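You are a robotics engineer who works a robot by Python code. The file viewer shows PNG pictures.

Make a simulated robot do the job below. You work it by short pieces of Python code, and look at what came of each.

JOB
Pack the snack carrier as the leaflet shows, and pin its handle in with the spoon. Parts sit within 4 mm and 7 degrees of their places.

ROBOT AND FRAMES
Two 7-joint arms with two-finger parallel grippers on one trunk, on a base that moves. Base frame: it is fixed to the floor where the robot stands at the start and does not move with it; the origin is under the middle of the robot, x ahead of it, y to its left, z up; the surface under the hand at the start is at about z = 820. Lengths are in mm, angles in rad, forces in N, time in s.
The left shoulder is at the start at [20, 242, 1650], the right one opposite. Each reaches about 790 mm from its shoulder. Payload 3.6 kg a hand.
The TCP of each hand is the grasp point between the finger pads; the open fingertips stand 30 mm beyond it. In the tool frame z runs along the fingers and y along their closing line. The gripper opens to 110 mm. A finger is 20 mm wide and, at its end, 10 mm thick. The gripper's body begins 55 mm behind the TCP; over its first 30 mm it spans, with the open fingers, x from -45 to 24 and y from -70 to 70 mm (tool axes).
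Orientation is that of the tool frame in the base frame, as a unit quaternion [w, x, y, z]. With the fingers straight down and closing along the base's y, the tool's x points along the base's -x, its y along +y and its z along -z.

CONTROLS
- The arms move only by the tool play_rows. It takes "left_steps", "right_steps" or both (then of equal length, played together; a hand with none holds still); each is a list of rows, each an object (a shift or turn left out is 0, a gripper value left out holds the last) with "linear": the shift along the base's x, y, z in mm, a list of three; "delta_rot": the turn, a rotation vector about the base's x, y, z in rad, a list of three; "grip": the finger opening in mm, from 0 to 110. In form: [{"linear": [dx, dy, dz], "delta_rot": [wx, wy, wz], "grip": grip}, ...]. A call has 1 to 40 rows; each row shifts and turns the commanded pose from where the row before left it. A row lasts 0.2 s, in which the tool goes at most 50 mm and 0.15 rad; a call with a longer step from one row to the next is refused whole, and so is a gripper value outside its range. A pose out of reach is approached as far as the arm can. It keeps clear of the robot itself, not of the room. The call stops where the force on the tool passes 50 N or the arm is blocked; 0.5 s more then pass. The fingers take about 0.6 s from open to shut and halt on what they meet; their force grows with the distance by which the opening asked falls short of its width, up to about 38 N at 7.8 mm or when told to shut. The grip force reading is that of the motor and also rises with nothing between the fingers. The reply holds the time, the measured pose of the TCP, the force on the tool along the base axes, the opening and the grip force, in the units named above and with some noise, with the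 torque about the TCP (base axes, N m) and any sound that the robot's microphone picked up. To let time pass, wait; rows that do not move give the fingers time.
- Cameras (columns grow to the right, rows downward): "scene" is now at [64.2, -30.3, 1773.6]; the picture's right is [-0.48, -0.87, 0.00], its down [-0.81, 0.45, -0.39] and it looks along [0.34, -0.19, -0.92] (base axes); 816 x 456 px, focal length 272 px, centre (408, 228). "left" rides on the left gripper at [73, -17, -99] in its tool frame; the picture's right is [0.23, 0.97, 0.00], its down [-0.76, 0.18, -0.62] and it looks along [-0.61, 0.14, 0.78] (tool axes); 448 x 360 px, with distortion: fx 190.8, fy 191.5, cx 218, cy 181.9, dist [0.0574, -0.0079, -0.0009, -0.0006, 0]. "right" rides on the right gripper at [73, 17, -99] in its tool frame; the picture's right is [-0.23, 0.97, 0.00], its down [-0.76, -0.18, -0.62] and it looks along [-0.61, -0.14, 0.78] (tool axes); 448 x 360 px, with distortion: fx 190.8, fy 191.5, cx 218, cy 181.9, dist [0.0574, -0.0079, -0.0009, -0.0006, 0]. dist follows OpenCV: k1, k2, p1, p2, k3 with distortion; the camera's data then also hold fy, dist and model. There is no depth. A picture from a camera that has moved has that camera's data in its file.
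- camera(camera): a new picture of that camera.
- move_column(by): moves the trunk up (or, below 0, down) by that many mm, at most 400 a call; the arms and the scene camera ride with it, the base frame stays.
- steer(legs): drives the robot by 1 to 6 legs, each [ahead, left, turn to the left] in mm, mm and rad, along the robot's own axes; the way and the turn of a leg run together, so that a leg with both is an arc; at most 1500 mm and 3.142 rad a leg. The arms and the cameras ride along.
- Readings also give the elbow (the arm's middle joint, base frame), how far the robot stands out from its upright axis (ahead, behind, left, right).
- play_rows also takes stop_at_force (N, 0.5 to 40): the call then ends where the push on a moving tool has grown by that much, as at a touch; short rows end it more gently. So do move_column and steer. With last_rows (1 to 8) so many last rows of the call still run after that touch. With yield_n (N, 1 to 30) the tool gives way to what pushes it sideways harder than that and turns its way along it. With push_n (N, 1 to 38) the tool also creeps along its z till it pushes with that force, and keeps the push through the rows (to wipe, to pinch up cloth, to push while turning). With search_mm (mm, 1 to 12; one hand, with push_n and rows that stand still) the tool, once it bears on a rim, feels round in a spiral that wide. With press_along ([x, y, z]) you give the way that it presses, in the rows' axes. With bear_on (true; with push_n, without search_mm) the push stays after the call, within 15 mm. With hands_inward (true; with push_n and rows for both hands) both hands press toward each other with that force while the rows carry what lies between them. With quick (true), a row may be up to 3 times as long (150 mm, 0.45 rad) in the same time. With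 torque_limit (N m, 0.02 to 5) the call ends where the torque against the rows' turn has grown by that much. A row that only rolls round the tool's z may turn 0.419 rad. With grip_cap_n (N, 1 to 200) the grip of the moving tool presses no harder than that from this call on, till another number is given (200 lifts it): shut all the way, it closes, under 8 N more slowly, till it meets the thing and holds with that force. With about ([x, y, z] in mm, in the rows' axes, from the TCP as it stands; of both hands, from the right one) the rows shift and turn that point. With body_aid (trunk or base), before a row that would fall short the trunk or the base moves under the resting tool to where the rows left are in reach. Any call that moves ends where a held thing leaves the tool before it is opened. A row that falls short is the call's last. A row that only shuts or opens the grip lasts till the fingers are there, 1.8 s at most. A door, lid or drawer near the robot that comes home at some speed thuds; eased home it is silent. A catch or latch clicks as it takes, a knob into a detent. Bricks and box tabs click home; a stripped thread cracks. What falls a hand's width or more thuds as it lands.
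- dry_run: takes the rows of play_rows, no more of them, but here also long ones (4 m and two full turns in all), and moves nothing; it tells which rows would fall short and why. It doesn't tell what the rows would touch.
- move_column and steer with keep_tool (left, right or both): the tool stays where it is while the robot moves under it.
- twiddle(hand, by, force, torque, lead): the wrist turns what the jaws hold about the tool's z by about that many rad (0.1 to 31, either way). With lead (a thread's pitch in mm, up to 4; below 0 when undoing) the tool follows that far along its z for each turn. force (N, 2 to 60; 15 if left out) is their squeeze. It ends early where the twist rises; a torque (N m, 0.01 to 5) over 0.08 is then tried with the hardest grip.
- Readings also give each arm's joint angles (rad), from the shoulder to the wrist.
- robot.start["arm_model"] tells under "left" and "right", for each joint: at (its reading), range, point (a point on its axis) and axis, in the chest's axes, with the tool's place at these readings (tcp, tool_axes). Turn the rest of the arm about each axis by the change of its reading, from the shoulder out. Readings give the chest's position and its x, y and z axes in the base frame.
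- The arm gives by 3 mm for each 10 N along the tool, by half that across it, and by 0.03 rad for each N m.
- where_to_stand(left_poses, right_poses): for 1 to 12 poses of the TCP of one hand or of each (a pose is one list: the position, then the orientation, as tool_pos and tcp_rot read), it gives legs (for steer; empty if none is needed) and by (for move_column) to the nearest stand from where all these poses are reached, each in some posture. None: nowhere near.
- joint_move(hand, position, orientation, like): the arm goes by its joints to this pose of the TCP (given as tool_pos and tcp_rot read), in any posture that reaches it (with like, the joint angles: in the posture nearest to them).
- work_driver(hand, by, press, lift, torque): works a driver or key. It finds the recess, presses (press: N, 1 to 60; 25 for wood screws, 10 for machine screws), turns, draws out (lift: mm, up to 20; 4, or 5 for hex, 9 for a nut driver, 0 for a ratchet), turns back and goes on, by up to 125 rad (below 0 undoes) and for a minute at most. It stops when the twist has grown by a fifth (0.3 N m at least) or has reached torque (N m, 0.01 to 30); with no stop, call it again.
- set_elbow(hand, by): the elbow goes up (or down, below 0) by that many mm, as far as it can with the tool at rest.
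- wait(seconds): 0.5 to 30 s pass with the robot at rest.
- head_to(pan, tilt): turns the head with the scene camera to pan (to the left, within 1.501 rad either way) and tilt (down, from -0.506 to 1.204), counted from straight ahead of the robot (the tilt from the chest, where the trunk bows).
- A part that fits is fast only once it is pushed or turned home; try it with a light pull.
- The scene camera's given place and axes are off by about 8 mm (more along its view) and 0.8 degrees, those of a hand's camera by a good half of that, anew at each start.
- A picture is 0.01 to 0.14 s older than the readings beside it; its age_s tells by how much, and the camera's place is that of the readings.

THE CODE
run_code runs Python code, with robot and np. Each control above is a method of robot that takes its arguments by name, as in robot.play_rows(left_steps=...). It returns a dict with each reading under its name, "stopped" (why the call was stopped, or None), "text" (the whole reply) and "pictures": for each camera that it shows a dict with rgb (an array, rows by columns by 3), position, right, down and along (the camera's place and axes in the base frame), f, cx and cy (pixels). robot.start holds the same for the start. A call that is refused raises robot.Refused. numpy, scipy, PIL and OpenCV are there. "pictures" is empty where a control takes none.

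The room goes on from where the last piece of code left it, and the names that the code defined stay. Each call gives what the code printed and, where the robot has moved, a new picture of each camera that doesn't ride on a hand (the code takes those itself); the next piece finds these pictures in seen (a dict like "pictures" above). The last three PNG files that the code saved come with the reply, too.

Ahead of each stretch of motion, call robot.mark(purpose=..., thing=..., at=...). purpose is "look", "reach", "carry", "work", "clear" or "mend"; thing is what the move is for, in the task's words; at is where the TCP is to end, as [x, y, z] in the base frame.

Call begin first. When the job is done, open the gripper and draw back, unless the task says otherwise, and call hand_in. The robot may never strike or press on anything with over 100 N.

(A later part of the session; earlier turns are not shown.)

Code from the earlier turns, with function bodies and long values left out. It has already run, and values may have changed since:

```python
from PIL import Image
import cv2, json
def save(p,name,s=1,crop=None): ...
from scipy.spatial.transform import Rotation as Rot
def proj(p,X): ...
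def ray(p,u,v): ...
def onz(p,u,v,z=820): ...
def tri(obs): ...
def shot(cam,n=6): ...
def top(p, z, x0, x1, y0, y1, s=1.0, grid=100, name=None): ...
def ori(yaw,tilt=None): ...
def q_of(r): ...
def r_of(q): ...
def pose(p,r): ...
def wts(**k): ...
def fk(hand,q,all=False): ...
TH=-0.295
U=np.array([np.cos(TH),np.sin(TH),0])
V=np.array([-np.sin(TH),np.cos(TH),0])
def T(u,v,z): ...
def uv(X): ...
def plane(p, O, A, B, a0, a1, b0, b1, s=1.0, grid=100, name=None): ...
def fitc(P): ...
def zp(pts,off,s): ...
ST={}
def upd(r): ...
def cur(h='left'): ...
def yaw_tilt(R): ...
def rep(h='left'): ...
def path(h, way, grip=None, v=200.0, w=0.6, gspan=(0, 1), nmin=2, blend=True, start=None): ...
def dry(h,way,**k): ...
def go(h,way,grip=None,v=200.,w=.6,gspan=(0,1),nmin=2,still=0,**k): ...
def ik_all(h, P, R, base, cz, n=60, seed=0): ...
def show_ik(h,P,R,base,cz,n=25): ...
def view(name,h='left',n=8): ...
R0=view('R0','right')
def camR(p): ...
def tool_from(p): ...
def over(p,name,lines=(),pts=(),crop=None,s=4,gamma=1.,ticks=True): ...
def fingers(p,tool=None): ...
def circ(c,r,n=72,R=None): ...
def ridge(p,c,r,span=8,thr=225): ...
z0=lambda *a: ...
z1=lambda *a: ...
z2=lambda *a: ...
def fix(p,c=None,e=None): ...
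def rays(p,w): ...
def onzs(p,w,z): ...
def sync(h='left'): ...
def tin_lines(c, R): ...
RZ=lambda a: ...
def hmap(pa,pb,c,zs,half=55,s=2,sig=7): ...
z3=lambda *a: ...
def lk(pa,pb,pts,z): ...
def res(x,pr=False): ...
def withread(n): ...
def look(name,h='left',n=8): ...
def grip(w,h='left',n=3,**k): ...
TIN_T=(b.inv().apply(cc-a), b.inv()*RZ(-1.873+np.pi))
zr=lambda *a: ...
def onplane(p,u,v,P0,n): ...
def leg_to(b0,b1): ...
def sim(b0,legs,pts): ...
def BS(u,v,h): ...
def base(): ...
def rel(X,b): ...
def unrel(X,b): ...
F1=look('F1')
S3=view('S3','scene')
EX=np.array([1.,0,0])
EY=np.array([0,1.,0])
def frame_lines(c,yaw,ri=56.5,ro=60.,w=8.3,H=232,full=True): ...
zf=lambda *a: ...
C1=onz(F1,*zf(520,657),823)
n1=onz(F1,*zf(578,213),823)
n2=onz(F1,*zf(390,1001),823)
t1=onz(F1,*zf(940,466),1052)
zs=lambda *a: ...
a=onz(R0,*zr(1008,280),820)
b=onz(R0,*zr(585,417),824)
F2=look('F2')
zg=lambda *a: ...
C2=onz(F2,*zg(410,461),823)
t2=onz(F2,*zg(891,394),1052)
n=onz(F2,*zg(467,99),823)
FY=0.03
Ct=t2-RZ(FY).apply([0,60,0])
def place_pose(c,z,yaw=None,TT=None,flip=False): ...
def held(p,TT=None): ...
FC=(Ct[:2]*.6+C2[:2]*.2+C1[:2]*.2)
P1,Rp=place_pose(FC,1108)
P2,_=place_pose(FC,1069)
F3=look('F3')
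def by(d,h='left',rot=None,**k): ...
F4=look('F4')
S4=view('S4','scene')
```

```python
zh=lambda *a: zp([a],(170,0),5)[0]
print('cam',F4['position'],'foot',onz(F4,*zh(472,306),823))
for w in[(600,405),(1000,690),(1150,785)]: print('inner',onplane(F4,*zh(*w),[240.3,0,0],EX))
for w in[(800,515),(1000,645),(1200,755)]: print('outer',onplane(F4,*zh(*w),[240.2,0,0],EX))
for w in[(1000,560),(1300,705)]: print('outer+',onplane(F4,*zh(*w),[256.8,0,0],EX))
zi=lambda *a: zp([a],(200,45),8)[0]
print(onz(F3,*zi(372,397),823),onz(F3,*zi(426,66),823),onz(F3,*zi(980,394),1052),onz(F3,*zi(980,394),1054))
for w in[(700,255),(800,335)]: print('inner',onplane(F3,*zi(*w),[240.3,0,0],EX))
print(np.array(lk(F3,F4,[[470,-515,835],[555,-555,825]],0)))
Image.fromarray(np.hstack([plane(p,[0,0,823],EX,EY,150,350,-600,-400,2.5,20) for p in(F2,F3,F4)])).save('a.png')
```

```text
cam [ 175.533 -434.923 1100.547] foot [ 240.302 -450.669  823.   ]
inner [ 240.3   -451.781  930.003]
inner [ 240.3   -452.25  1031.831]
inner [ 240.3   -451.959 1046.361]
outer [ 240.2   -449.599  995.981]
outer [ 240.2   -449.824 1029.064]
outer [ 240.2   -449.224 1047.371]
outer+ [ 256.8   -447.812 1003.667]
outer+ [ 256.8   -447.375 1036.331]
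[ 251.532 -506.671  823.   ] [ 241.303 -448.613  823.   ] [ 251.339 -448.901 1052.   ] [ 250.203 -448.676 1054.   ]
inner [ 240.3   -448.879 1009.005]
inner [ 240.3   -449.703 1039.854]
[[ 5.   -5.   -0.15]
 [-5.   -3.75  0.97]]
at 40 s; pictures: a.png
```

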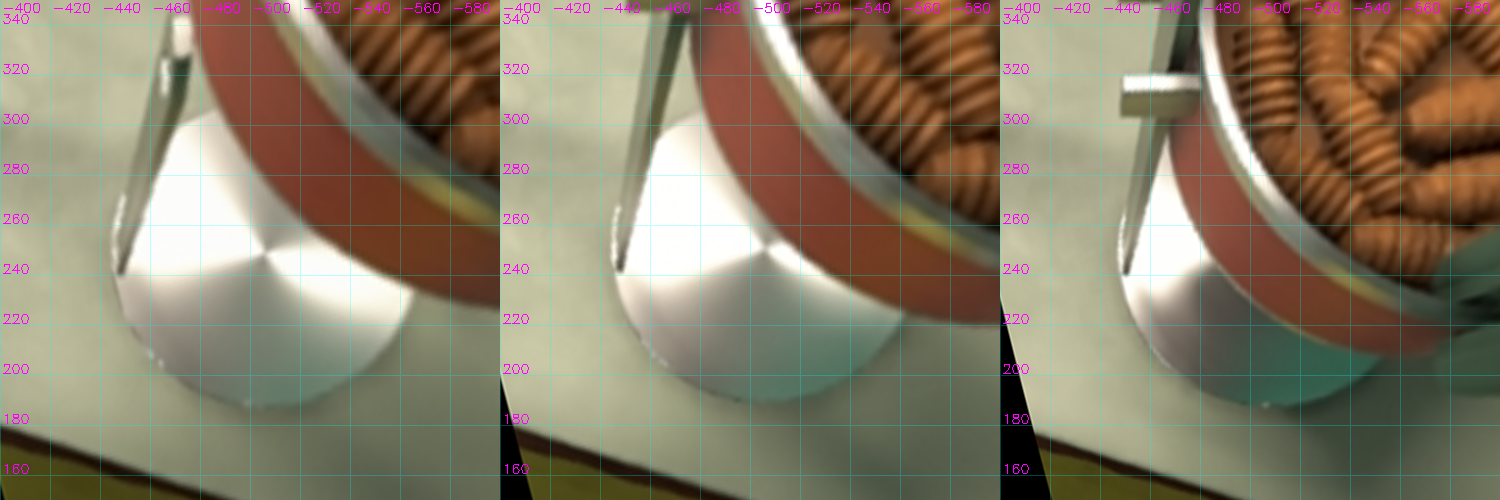

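```python
by([0,-0.3,-107],v=24,stop_at_force=4)
if not ST['stopped']: by([0,0,-11],v=8,stop_at_force=3.5,still=2)
F5=look('F5'); print(held(F5)[0])
over(F5,'a.png',frame_lines([250,-508.4],FY,56.7,59.7,H=234)+tin_lines(*held(F5)),crop=(170,0,448,260),s=5)
```

```text
stop None | left [197.3, -508.4, 896.3] (-1.5453, array([0.004, 0.002])) F [0.6, -0.4, -2.8] M [0.03, 0.15, 0.01] w 4.2 38.1
   q [0.182, 0.696, -0.906, 0.986, 1.127, -0.864, 0.71] elbow [256.8, -337.3, 1312.0] base [-135.1, -158.0, -1.804] chest [-140.1, -159.2, 1558.5] t 45.9
   >> left joints allow a turn about the tool's z of: [3.84, -4.189]
stop stopped in row 7 (left hand): the force on the tool changed by as much as was asked; the commanded pose now lies on the row's line, as far along as the tool got | left [195.2, -508.5, 892.1] (-1.5453, array([0.001, 0.001])) F [-0.1, 0.4, -2.3] M [0.0, 0.13, 0.02] w 4.2 37.8
   q [0.188, 0.675, -0.906, 0.948, 1.127, -0.85, 0.686] elbow [251.2, -335.8, 1302.6] base [-135.1, -158.1, -1.804] chest [-140.1, -159.2, 1558.5] t 47.7
   >> left joints allow a turn about the tool's z of: [3.84, -4.189]
   >> stopped in row 7 (left hand): the force on the tool changed by as much as was asked; the commanded pose now lies on the row's line, as far along as the tool got
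[ 248.557 -508.426  872.285]
at 48 s; pictures: scene, a.png
```

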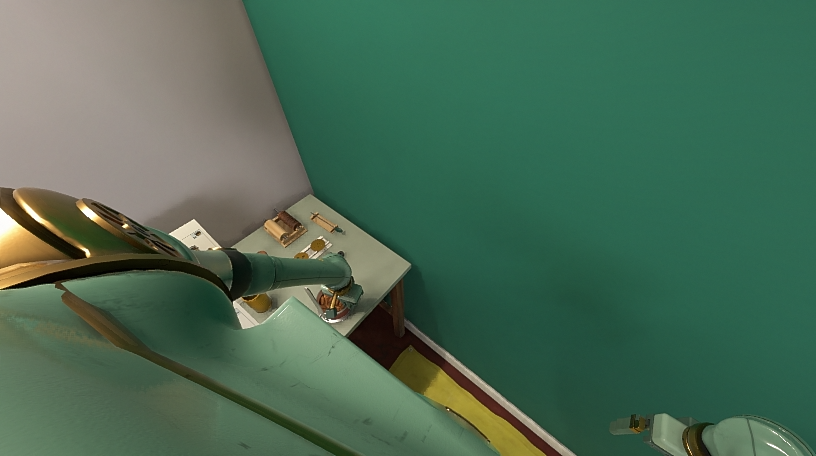

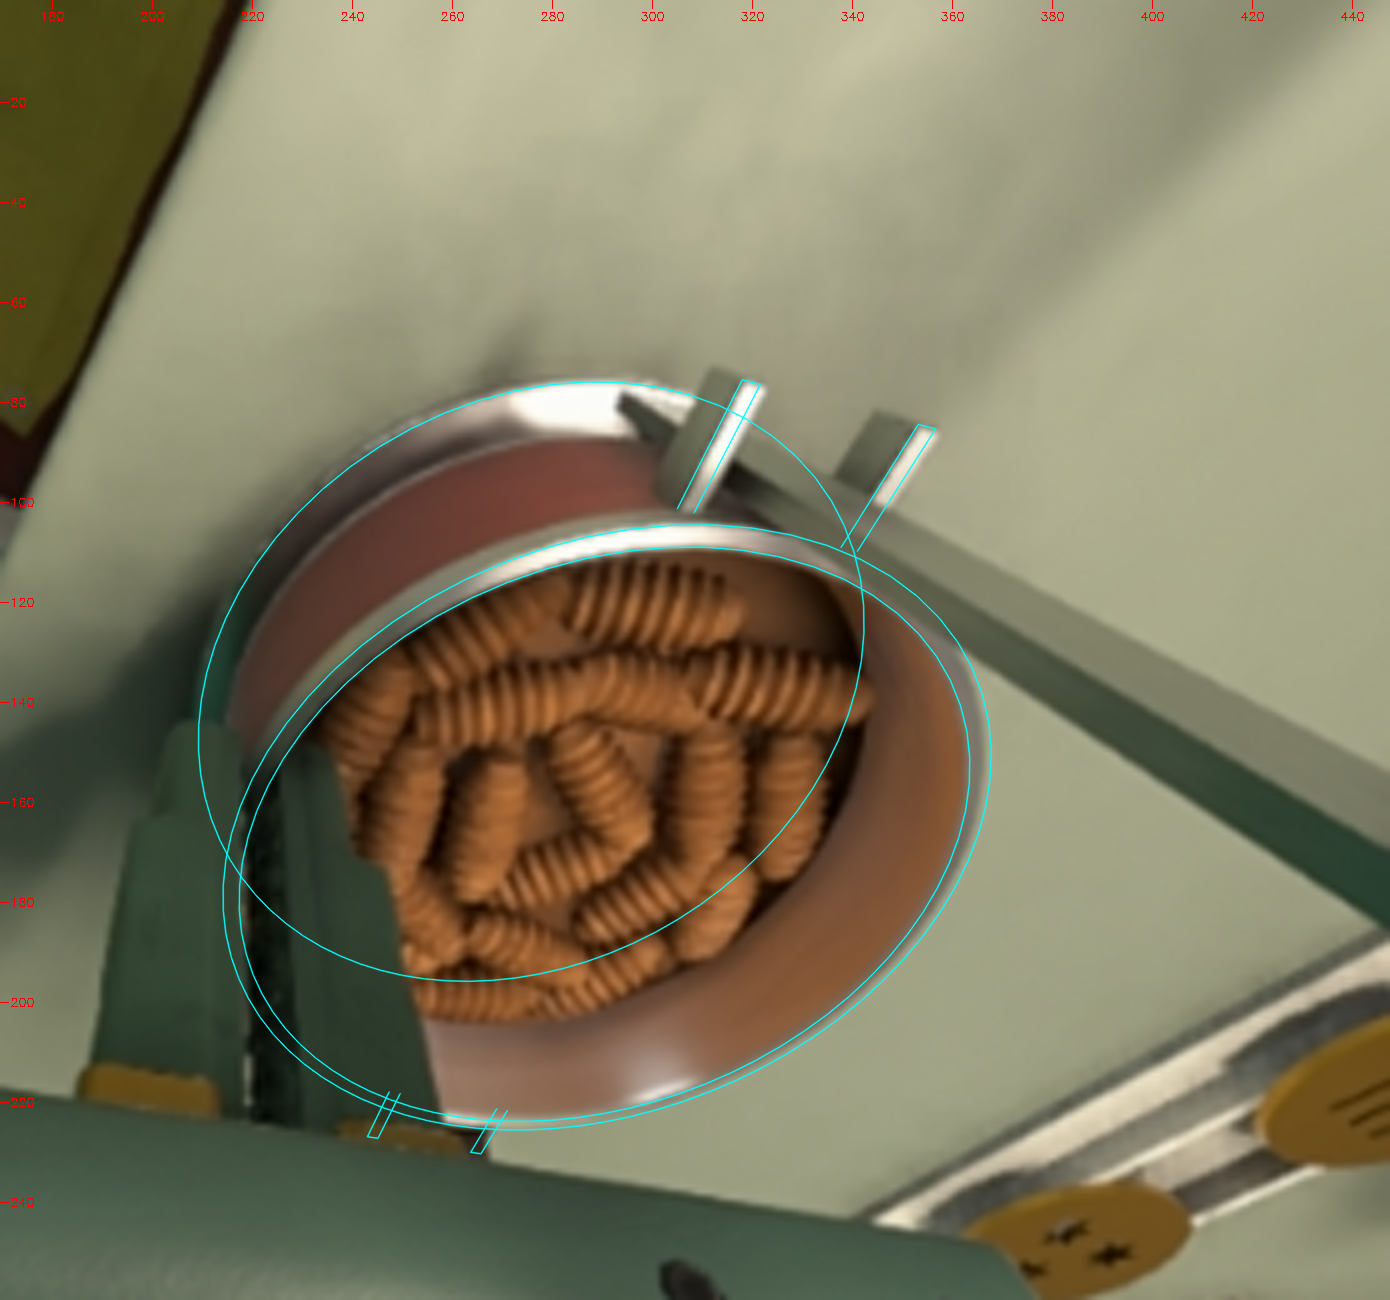

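```python
r=upd(robot.play_rows(left_steps=[{'linear':[0.8,0,-0.6]},{'linear':[0.2,0,-0.7]},{'linear':[0,0,0]},{'linear':[0,0,0]}])); rep()
BG=BS(30,330,TH-np.pi/2)
Hrel=rel(T(765,258,1200),BG); print(Hrel)
H=unrel(Hrel,base()); RH=ori(TH-BG[2]+base()[2])
robot.mark(purpose='clear',thing='red tin',at=[175,-508,1130])
grip(16,n=2)
p,R_=cur()
way=[(p+[0,0,35],None),(p+[-15,0,100],None),(p+[-15,0,225],None)]
go('left',way,v=170,still=1)
F6=look('F6'); over(F6,'a.png',frame_lines([250,-508.4],FY,56.7,59.7,H=234)+tin_lines(np.array([250,-508.4,871]),RZ(FY+np.pi/2)),crop=(190,20,380,210),s=6)
way=[([260,-440,1190],ori(-1.2)),(H,RH)]
dry('left',way)
```

```text
stop None | left [196.3, -507.6, 890.5] (-1.5453, array([0.003, 0.   ])) F [-1.5, -0.3, 2.0] M [-0.05, 0.11, -0.02] w 4.2 37.8
   q [0.188, 0.674, -0.906, 0.942, 1.127, -0.846, 0.682] elbow [249.4, -336.7, 1305.1] base [-135.1, -158.0, -1.804] chest [-140.4, -158.9, 1558.5] t 48.6
   >> left joints allow a turn about the tool's z of: [3.84, -4.189]
[  72.  735. 1200.]
stop None | left [197.8, -508.2, 891.0] (-1.5453, array([0.003, 0.   ])) F [0.2, -0.1, 2.2] M [0.02, -0.02, 0.01] w 16.0 0.2
   q [0.188, 0.674, -0.906, 0.941, 1.129, -0.845, 0.679] elbow [249.4, -336.7, 1305.1] base [-135.1, -158.1, -1.804] chest [-140.7, -158.8, 1558.5] t 49.6
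   >> left joints allow a turn about the tool's z of: [3.84, -4.189]
stop None | left [182.8, -509.5, 1114.9] (-1.5453, array([0.003, 0.   ])) F [0.3, 0.1, -0.4] M [0.03, 0.01, -0.01] w 16.1 0.1
   q [0.127, 1.25, -0.799, 1.95, 1.342, -1.332, 1.304] elbow [363.5, -333.6, 1442.0] base [-135.1, -158.0, -1.804] chest [-140.3, -159.0, 1558.5] t 51.8
   >> left joints allow a turn about the tool's z of: [4.189, -1.745]
13 every row is in reach
at 52 s; pictures: scene, a.png
```

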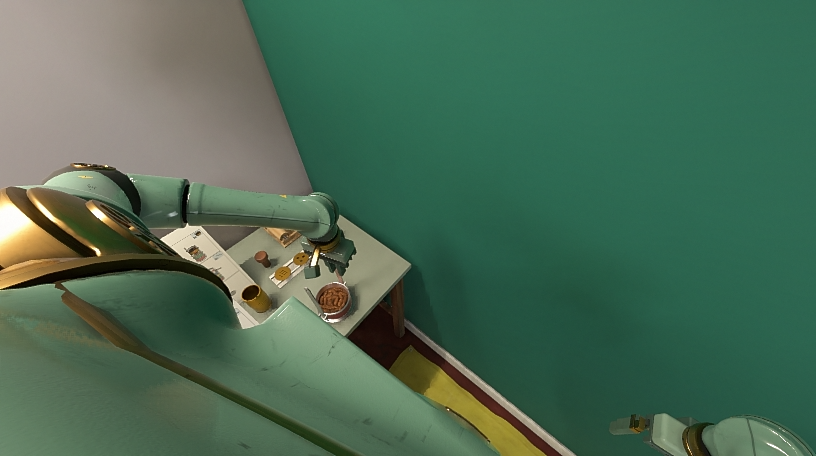

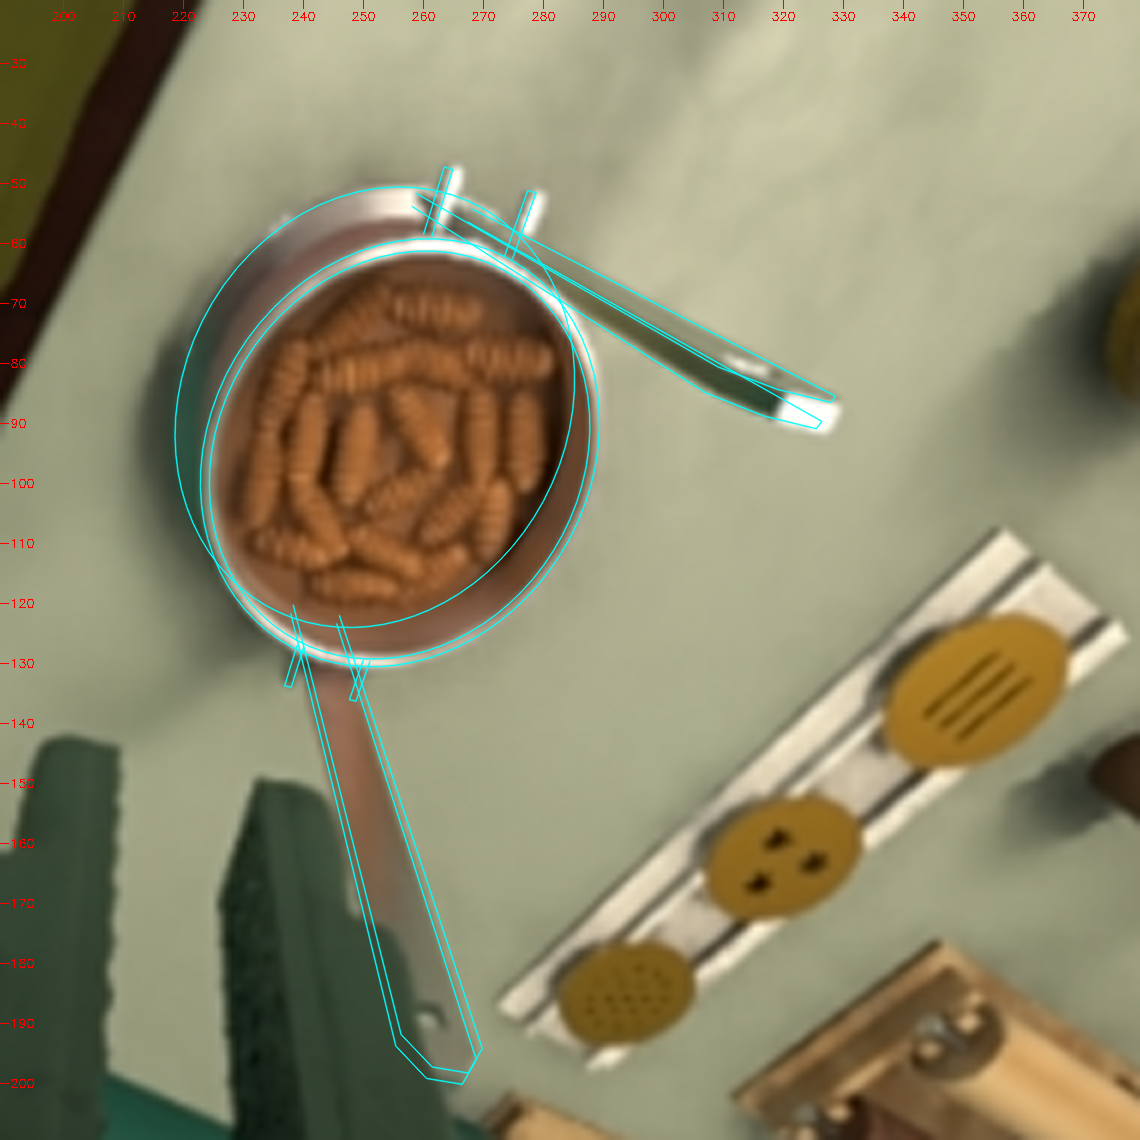

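```python
zj=lambda *a: zp([a],(190,20),6)[0]
for z in(1052,1054): print(onz(F6,*zj(809,412),z),onz(F6,*zj(430,1017),z-20))
print(onz(F6,*zj(456,168),866),onz(F6,*zj(539,193),866))
robot.mark(purpose='reach',thing='green tin',at=T(803,255,887).tolist())
go('left',way,grip=18,still=2)
H1=look('H1'); save(np.ascontiguousarray(H1['rgb'][::-1,::-1]),'a.png',3.5)
LA=T(133,0,278); LA/=np.linalg.norm(LA)
plane(H1,T(642,0,820),LA,V,0,310,-295,135,3.5,0,'b.png')
```

```text
[ 251.059 -450.378 1052.   ] [ 254.399 -570.398 1032.   ]
[ 249.945 -450.195 1054.   ] [ 253.372 -568.902 1034.   ]
[ 238.984 -440.655  866.   ] [ 260.862 -440.283  866.   ]
stop None | left [561.8, -396.9, 1200.1] (-0.2366, array([-0.008,  0.001])) F [0.6, -0.6, 0.7] M [0.0, 0.0, -0.01] w 19.2 0.0
   q [0.543, 1.808, -1.719, 1.203, 2.717, -0.819, 0.689] elbow [397.7, -277.8, 1595.2] base [-135.1, -158.0, -1.804] chest [-140.4, -159.2, 1558.6] t 55.0
   >> left joints allow a turn about the tool's z of: [4.014, -2.269]
at 55 s; pictures: scene, a.png, b.png
```

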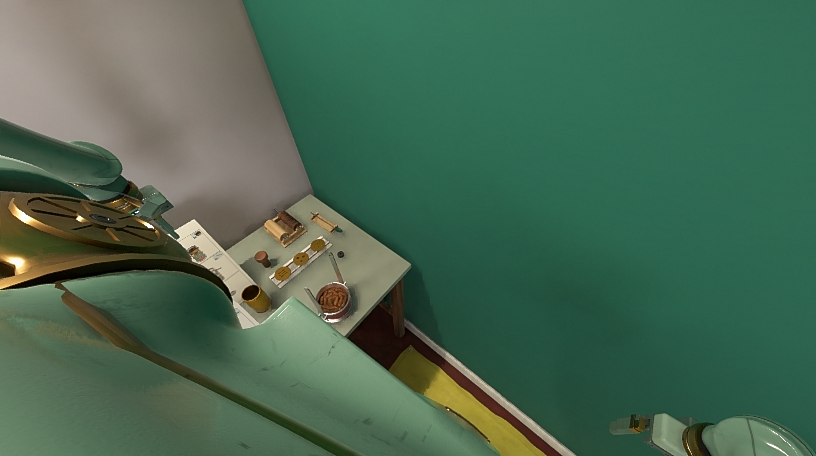

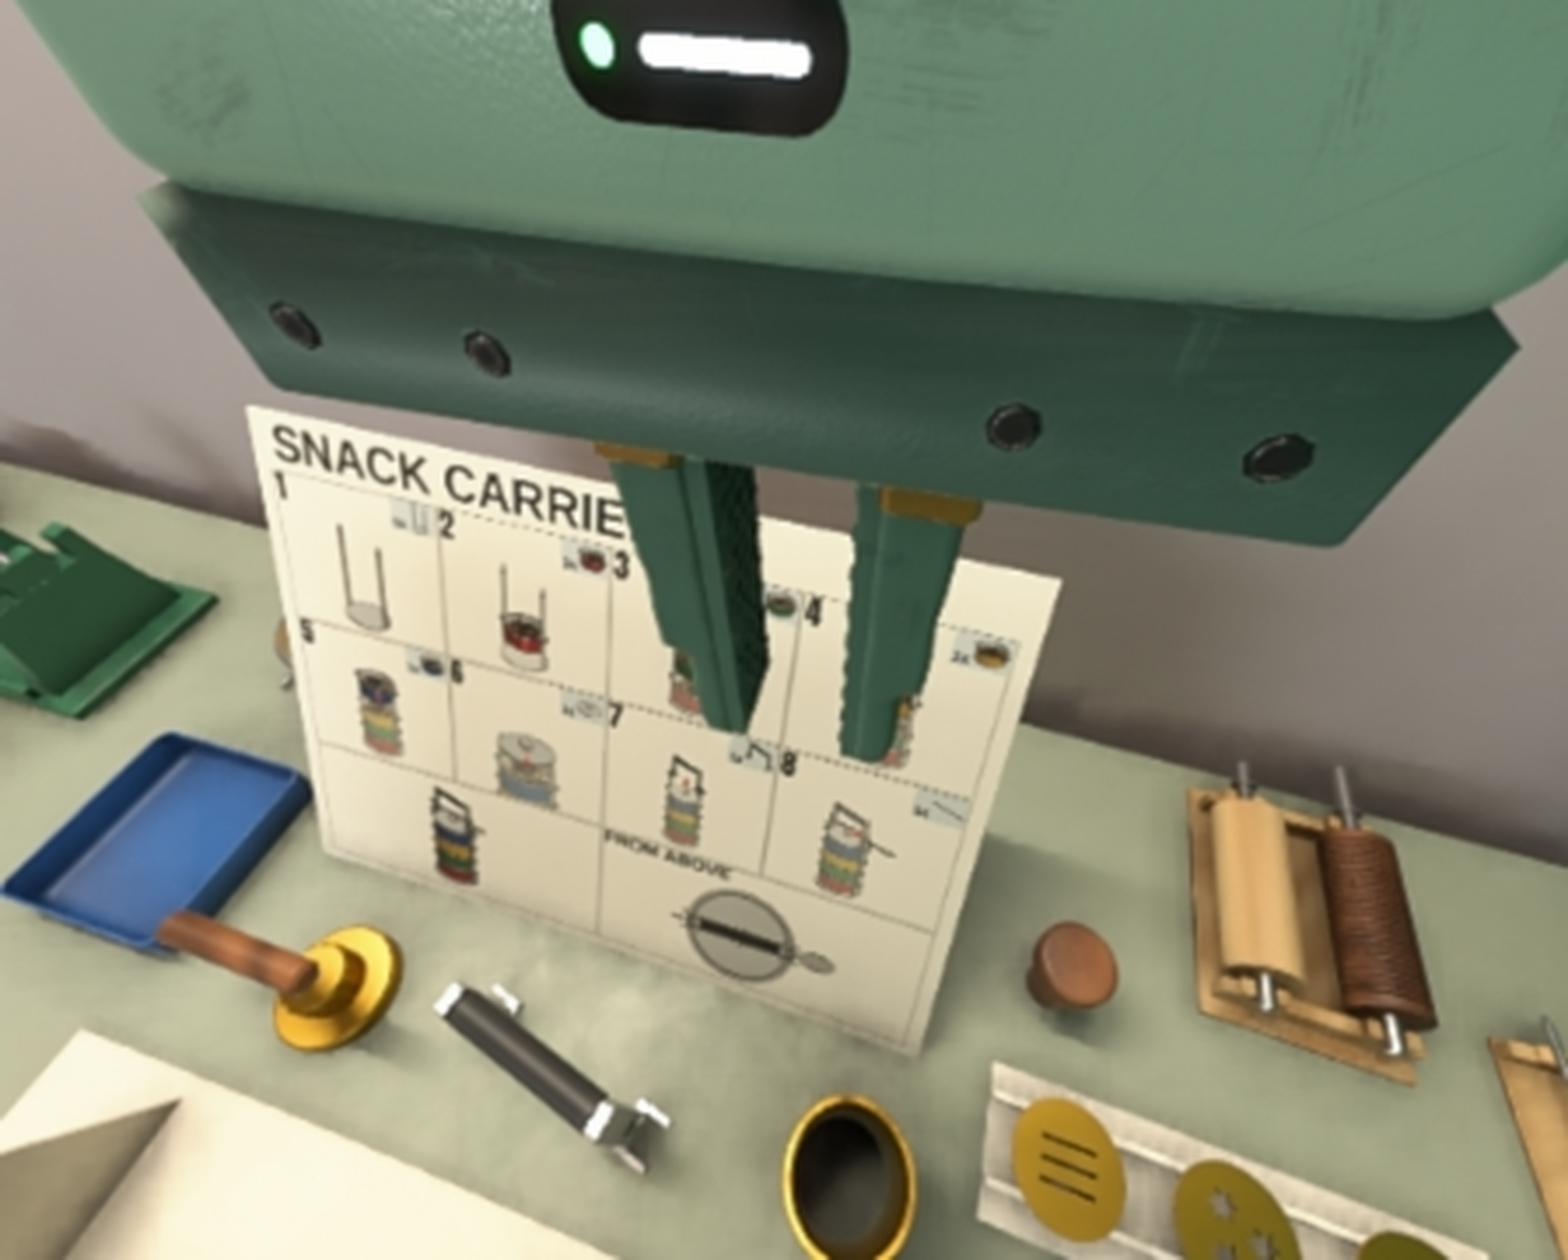

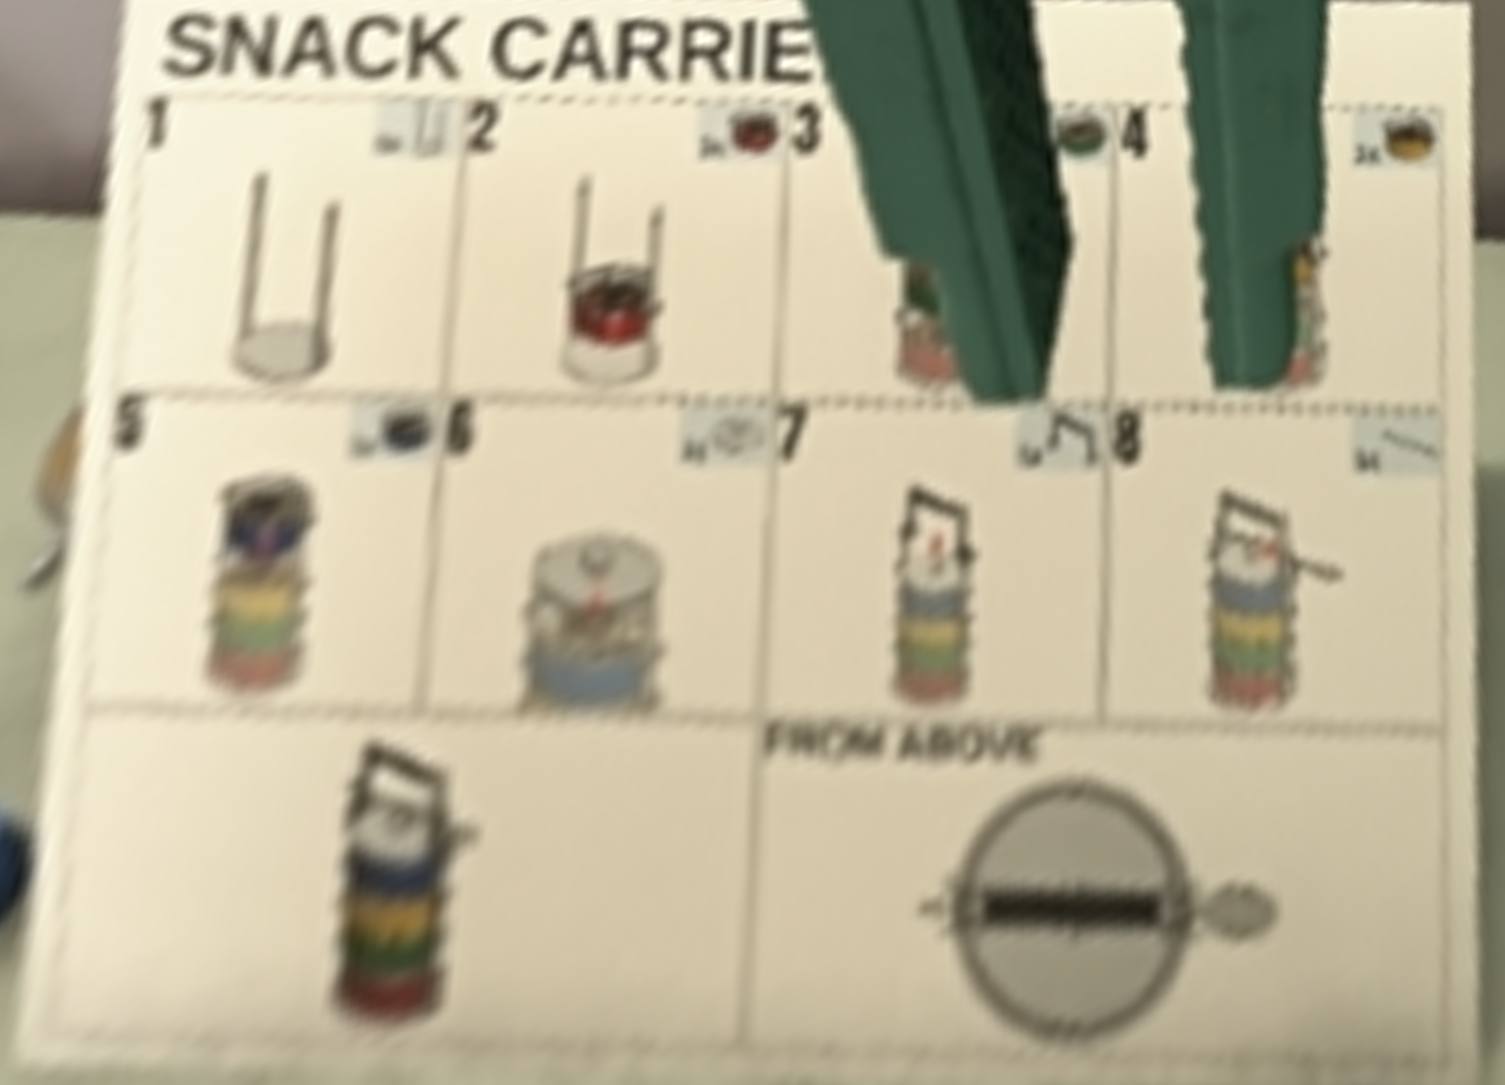

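```python
def drive(*bs):
    legs=[]; b=base()
    for x in bs: legs.append(leg_to(b,x)); b=x
    r=upd(robot.steer(legs=legs)); rep(); return r
def col(by,**k):
    r=upd(robot.move_column(by=float(by),**k)); rep(); return r
def settle(s=.5):
    r=upd(robot.wait(seconds=s)); print('settled',ST['left_tool_pos'],yaw_tilt(cur()[1]),ST['left_contact_force'],ST['left_wrist_torque'],ST['left_width']); return r
drive(BG); print(uv(cur()[0]),uv(np.r_[base()[:2],0]))
G1=look('G1'); plane(G1,[0,0,867],U,V,650,920,50,400,4,50,'a.png')
```

```text
stop None | left [806.3, 33.6, 1199.8] (-0.2912, array([-0.006, -0.001])) F [-0.3, -0.3, -0.2] M [-0.03, 0.0, 0.0] w 19.2 0.1
   q [0.541, 1.81, -1.717, 1.204, 2.714, -0.815, 0.689] elbow [646.7, 162.1, 1595.8] base [114.8, 311.9, -1.856] chest [118.7, 312.1, 1558.0] t 59.2
[ 761.701  266.572 1199.8  ] [ 19.159 331.804   0.   ]
at 59 s; pictures: scene, a.png
```

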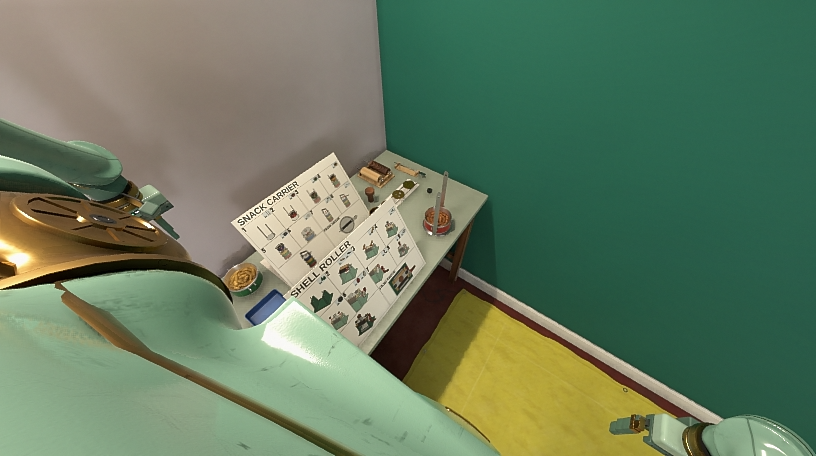

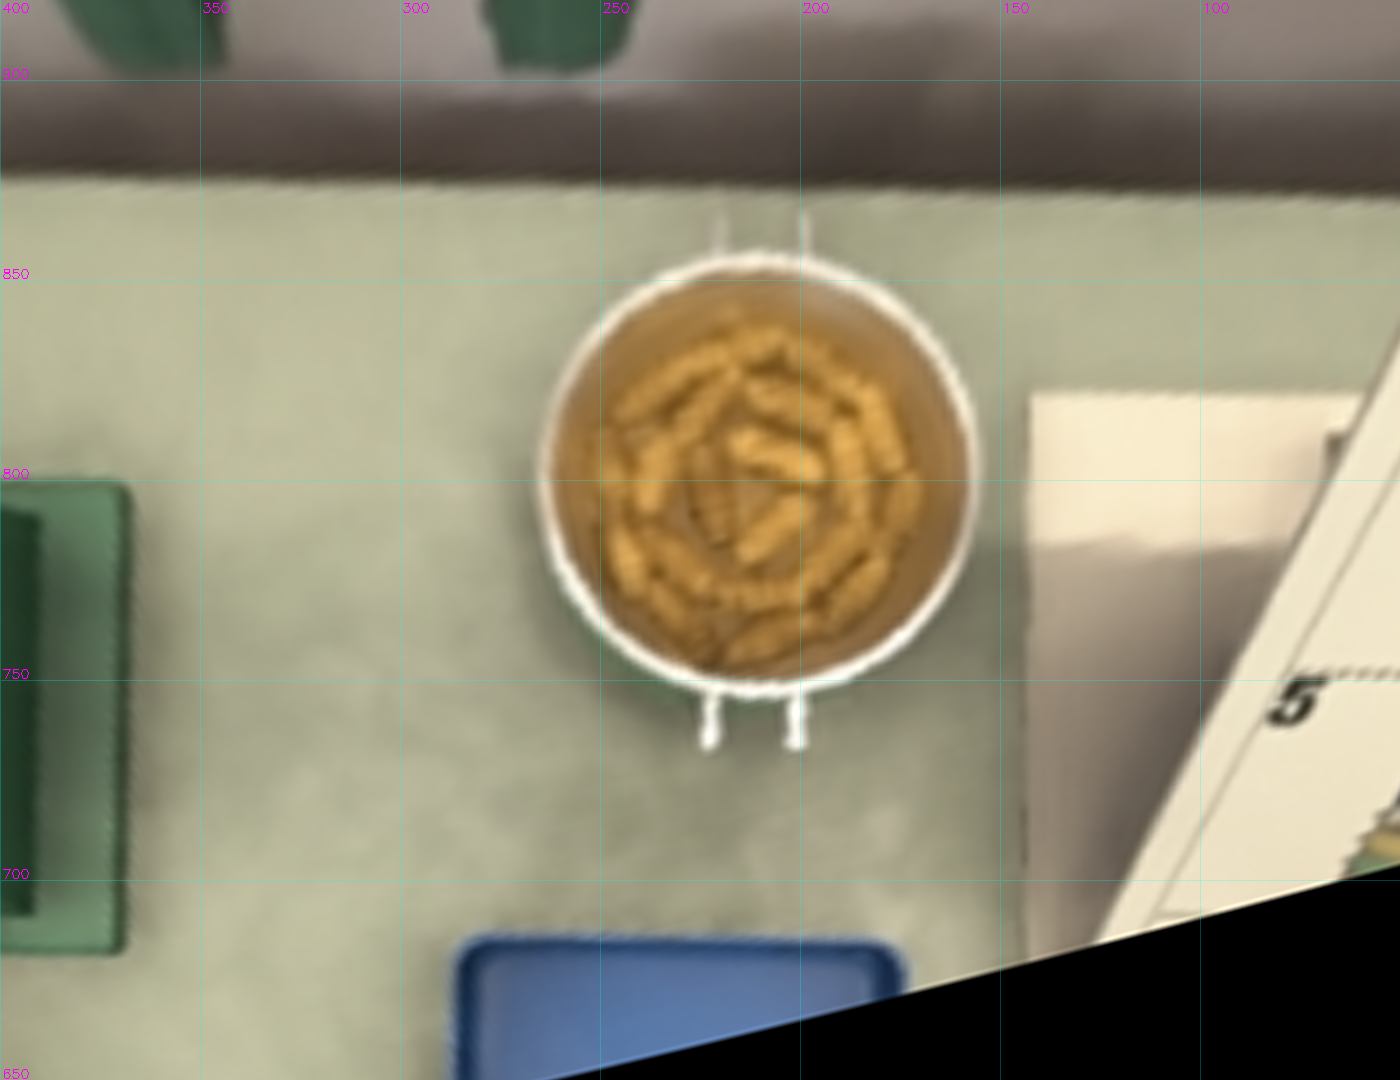

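```python
col(-272); settle()
G2=look('G2')
def tinview(p,c,yaw,name,s=7,half=80):
    R=RZ(yaw); A_,B_=R.apply([1,0,0]),R.apply([0,1,0])
    im=plane(p,c,A_,B_,-half,half,-half,half,s,10)
    for l in tin_lines(np.array(c,float),R):
        Q=p['position']+(l-p['position'])*((c[2]-p['position'][2])/(l[:,2:]-p['position'][2]))
        w=np.c_[(half-(Q-c)@B_)*s,(half-(Q-c)@A_)*s]; cv2.polylines(im,[np.round(w*16).astype(np.int32)],False,(255,0,255),1,cv2.LINE_AA,4)
    Image.fromarray(im).save(name)
def rimfit(p,c,thr=200):
    w=ridge(p,c,53.9,5,thr); P=onzs(p,w,c[2]); f=fitc(P)
    k=np.abs(np.linalg.norm(P[:,:2]-f[0],axis=1)-f[1])<max(.5,1.5*f[2]); f=fitc(P[k]); print('rim',k.sum(),f,uv(np.r_[f[0],0])); return np.r_[f[0],c[2]]
cg=rimfit(G2,T(801.2,210.3,866.7)); tinview(G2,cg,TH-.018,'a.png')
```

```text
stop None | left [805.4, 33.1, 928.3] (-0.2912, array([-0.006, -0.001])) F [-0.5, 0.2, 1.0] M [0.03, -0.01, -0.02] w 19.2 0.1
   q [0.634, 1.84, -1.801, 1.22, 2.793, -0.785, 0.586] elbow [641.4, 143.4, 1326.2] base [114.7, 311.8, -1.856] chest [111.8, 286.1, 1286.4] t 63.1
settled [805.4, 32.9, 928.0] (-0.2912, array([-0.006,  0.001])) [-0.3, -0.7, -0.1] [0.02, 0.0, -0.01] 19.2
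rim 7 (array([824.773, -34.977]), np.float64(52.55771793333749), np.float64(0.4945680657592389)) [799.314 206.328   0.   ]
at 64 s; pictures: scene, a.png
```

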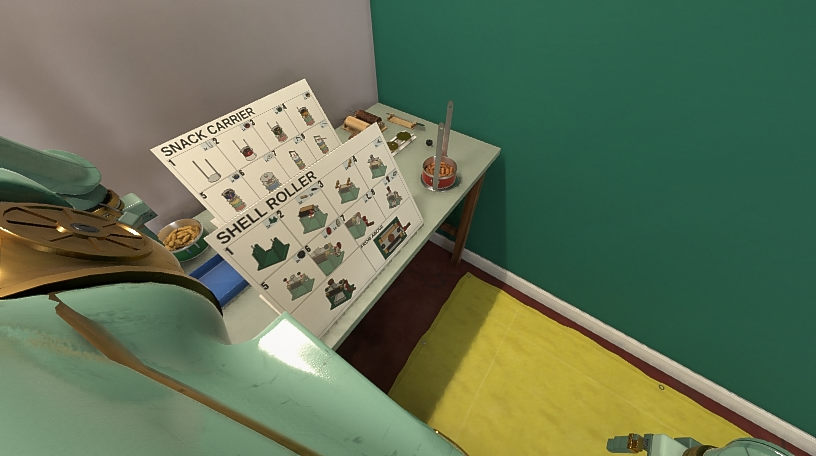

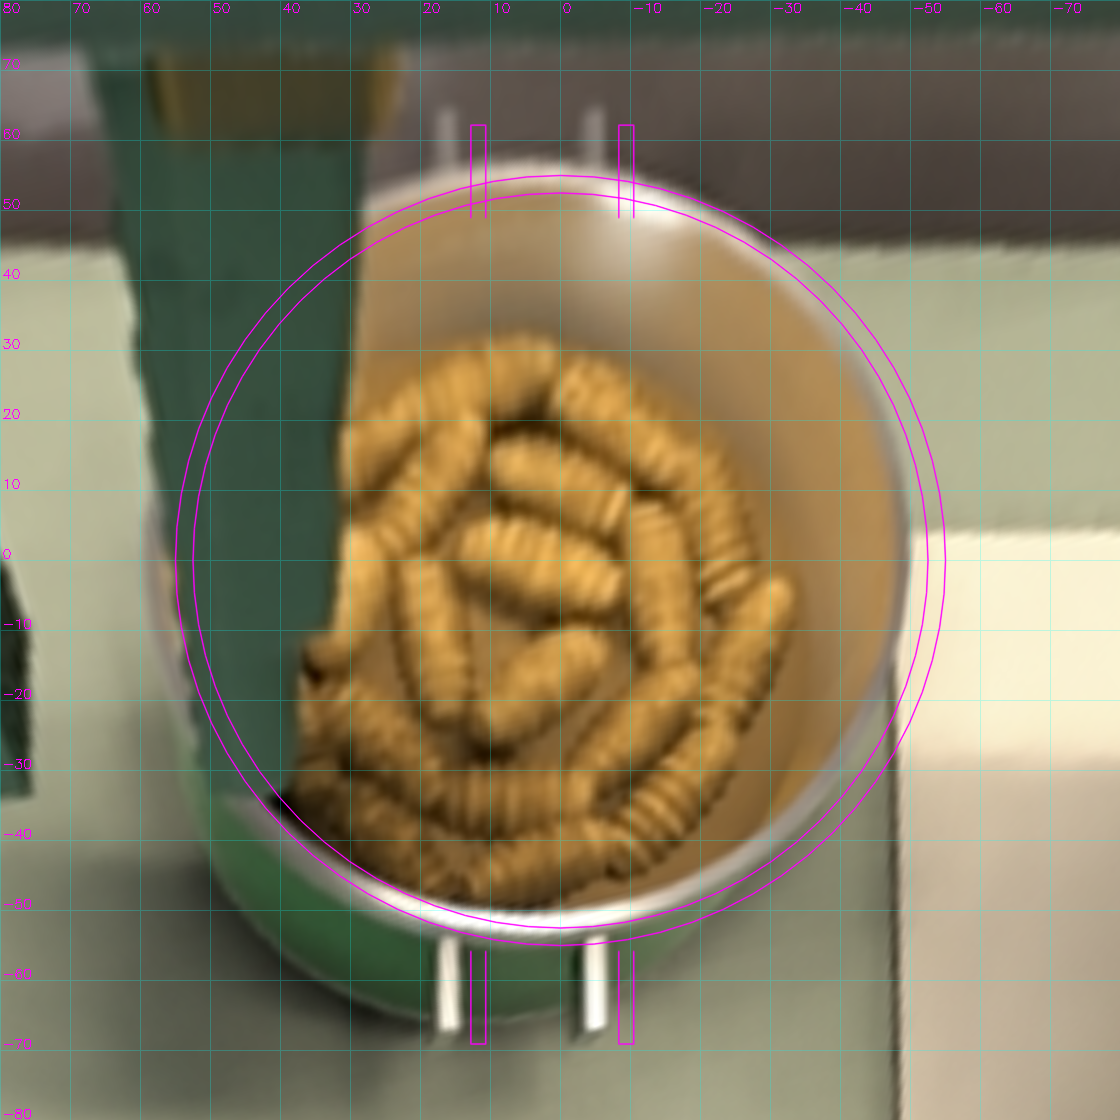

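```python
yg=TH-.016; cg=cg+RZ(yg).apply([2.2,4.3,0])
G=cg+RZ(yg).apply([0,53.4,0]); G[2]=886.5
Rg=ori(yg,[0,.002,0])
way=[(G+[0,0,28],Rg),(G+[0,0,7],Rg)]
if 'every row' in dry('left',way+[(G,Rg)]):
    go('left',way,v=70,still=1)
    go('left',[(G,None)],v=12,stop_at_force=3,still=1)
G3=look('G3'); tinview(G3,cg,yg,'a.png'); print(G)
```

```text
4 every row is in reach
stop None | left [844.4, 18.7, 894.5] (-0.3152, array([-0.002, -0.002])) F [0.4, -0.7, -0.3] M [0.03, 0.0, 0.0] w 19.2 0.0
   q [2.621, 2.155, -2.246, 0.815, 1.587, -1.669, 0.929] elbow [616.9, 191.7, 1146.7] base [114.7, 311.8, -1.856] chest [109.9, 286.4, 1288.5] t 67.5
   >> left joints allow a turn about the tool's z of: [3.84, -2.094]
stop stopped in row 6 (left hand): the force on the tool changed by as much as was asked; the commanded pose now lies on the row's line, as far along as the tool got | left [842.9, 19.3, 886.4] (-0.3152, array([-0.002, -0.002])) F [-0.6, -0.2, -0.1] M [-0.01, 0.0, 0.0] w 19.2 0.0
   q [2.646, 2.155, -2.269, 0.784, 1.574, -1.642, 0.902] elbow [616.3, 187.6, 1144.3] base [114.7, 311.7, -1.856] chest [109.8, 286.5, 1288.5] t 69.3
   >> left joints allow a turn about the tool's z of: [3.84, -2.094]
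   >> stopped in row 6 (left hand): the force on the tool changed by as much as was asked; the commanded pose now lies on the row's line, as far along as the tool got
[844.524  19.282 886.5  ]
at 69 s; pictures: scene, a.png
```

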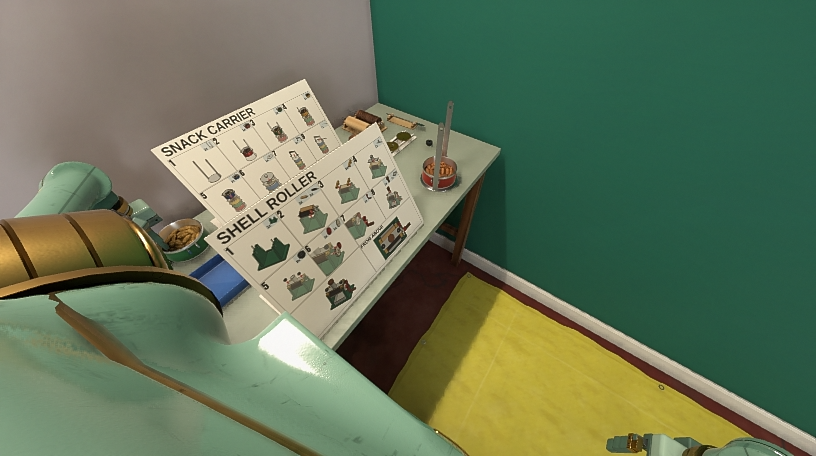

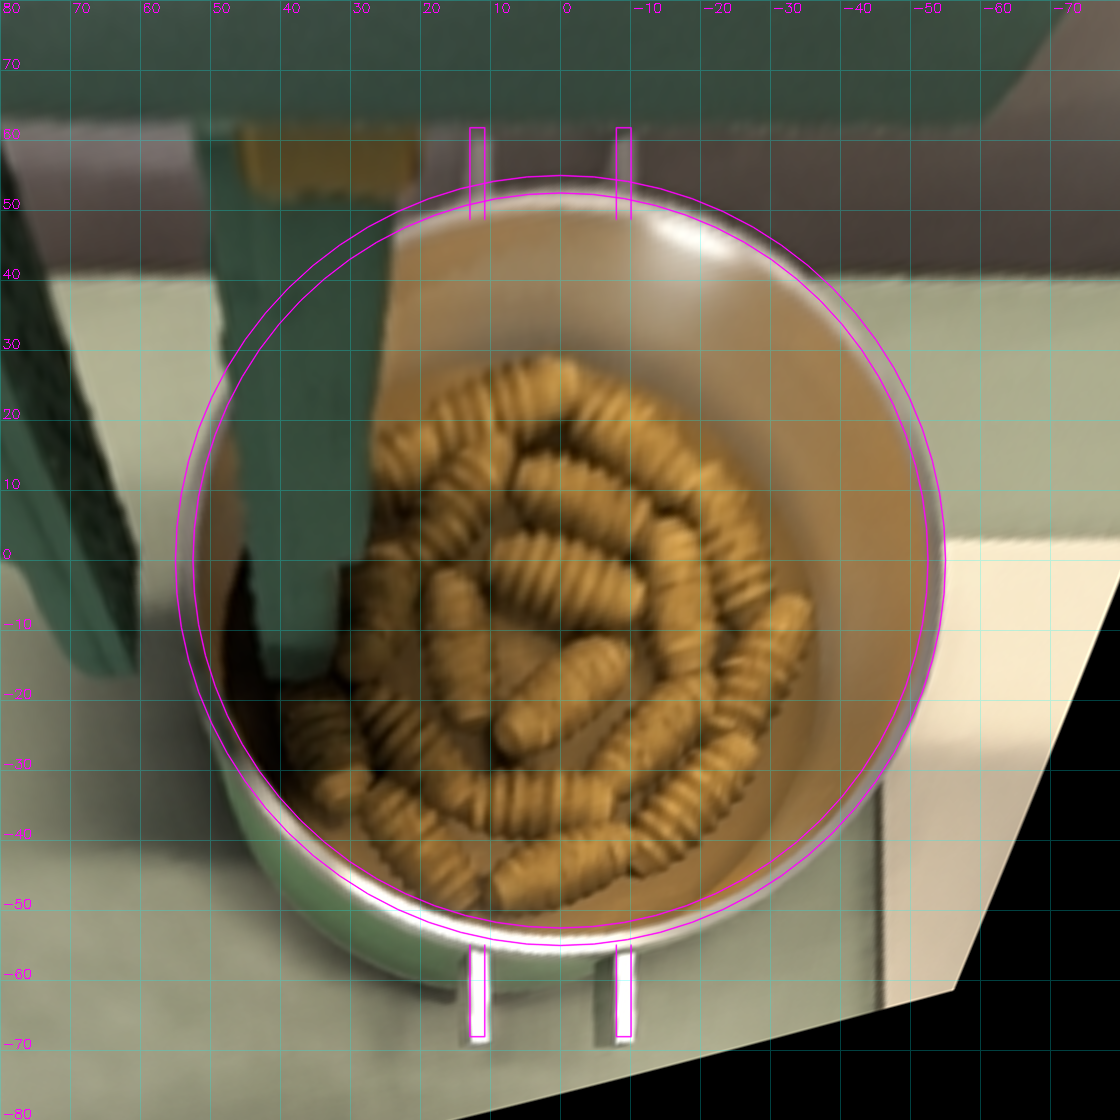

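```python
cg=cg+RZ(yg).apply([-1.2,-0.1,0])
grip(0)
G4=look('G4')
a,b=G4['tool']; TIN_T=(b.inv().apply(cg-a), b.inv()*RZ(yg+np.pi)); print(TIN_T[0],TIN_T[1].as_matrix())
robot.mark(purpose='carry',thing='green tin',at=[304,-507,935])
col(272)
G5=look('G5'); c_,R_=held(G5); over(G5,'a.png',tin_lines(c_,R_),crop=(50,0,270,230),s=5)
FY=0.025; FC=np.array([250.5,-508.4])
Pp,Rp=place_pose(FC,1180); print(Pp,yaw_tilt(Rp))
BF2=BS(-70,-170,-1.8)
def carry_pose(P,R,B): return unrel(rel(P,B),base()), RZ(base()[2]-B[2])*R
Pc,Rc=carry_pose(Pp,Rp,BF2); print(uv(Pc),rel(Pp,BF2))
p,_=cur()
way=[(p+T(-50,0,40),None),(Pc,Rc)]
dry('left',way); dry('left',way+[(Pc-[0,0,270],Rc)])
```

```text
stop None | left [842.8, 19.2, 886.3] (-0.3152, array([-0.   , -0.002])) F [-0.8, 0.4, -0.3] M [0.01, 0.04, -0.06] w 3.9 37.5
   q [2.646, 2.155, -2.269, 0.785, 1.574, -1.642, 0.902] elbow [616.3, 187.6, 1144.3] base [114.7, 311.8, -1.856] chest [109.8, 286.4, 1288.5] t 70.2
   >> left joints allow a turn about the tool's z of: [3.84, -2.094]
[ -0.631 -52.853  19.705] [[ 1.    -0.004 -0.   ]
 [-0.004 -1.    -0.002]
 [-0.     0.002 -1.   ]]
stop None | left [844.5, 21.0, 1157.6] (-0.3132, array([-0.005, -0.003])) F [0.4, -0.3, -2.3] M [0.15, 0.01, -0.01] w 3.9 38.6
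   q [2.609, 2.096, -2.419, 0.749, 1.646, -1.583, 0.925] elbow [626.1, 192.2, 1427.1] base [114.7, 311.8, -1.856] chest [119.9, 310.7, 1560.4] t 74.1
[ 303.368 -506.661 1199.6  ] (-1.55, array([-0.002, -0.   ]))
[ 513.185   77.051 1199.6  ] [ 259.455  491.574 1199.6  ]
14 every row is in reach
21 every row is in reach
at 74 s; pictures: scene, a.png
```

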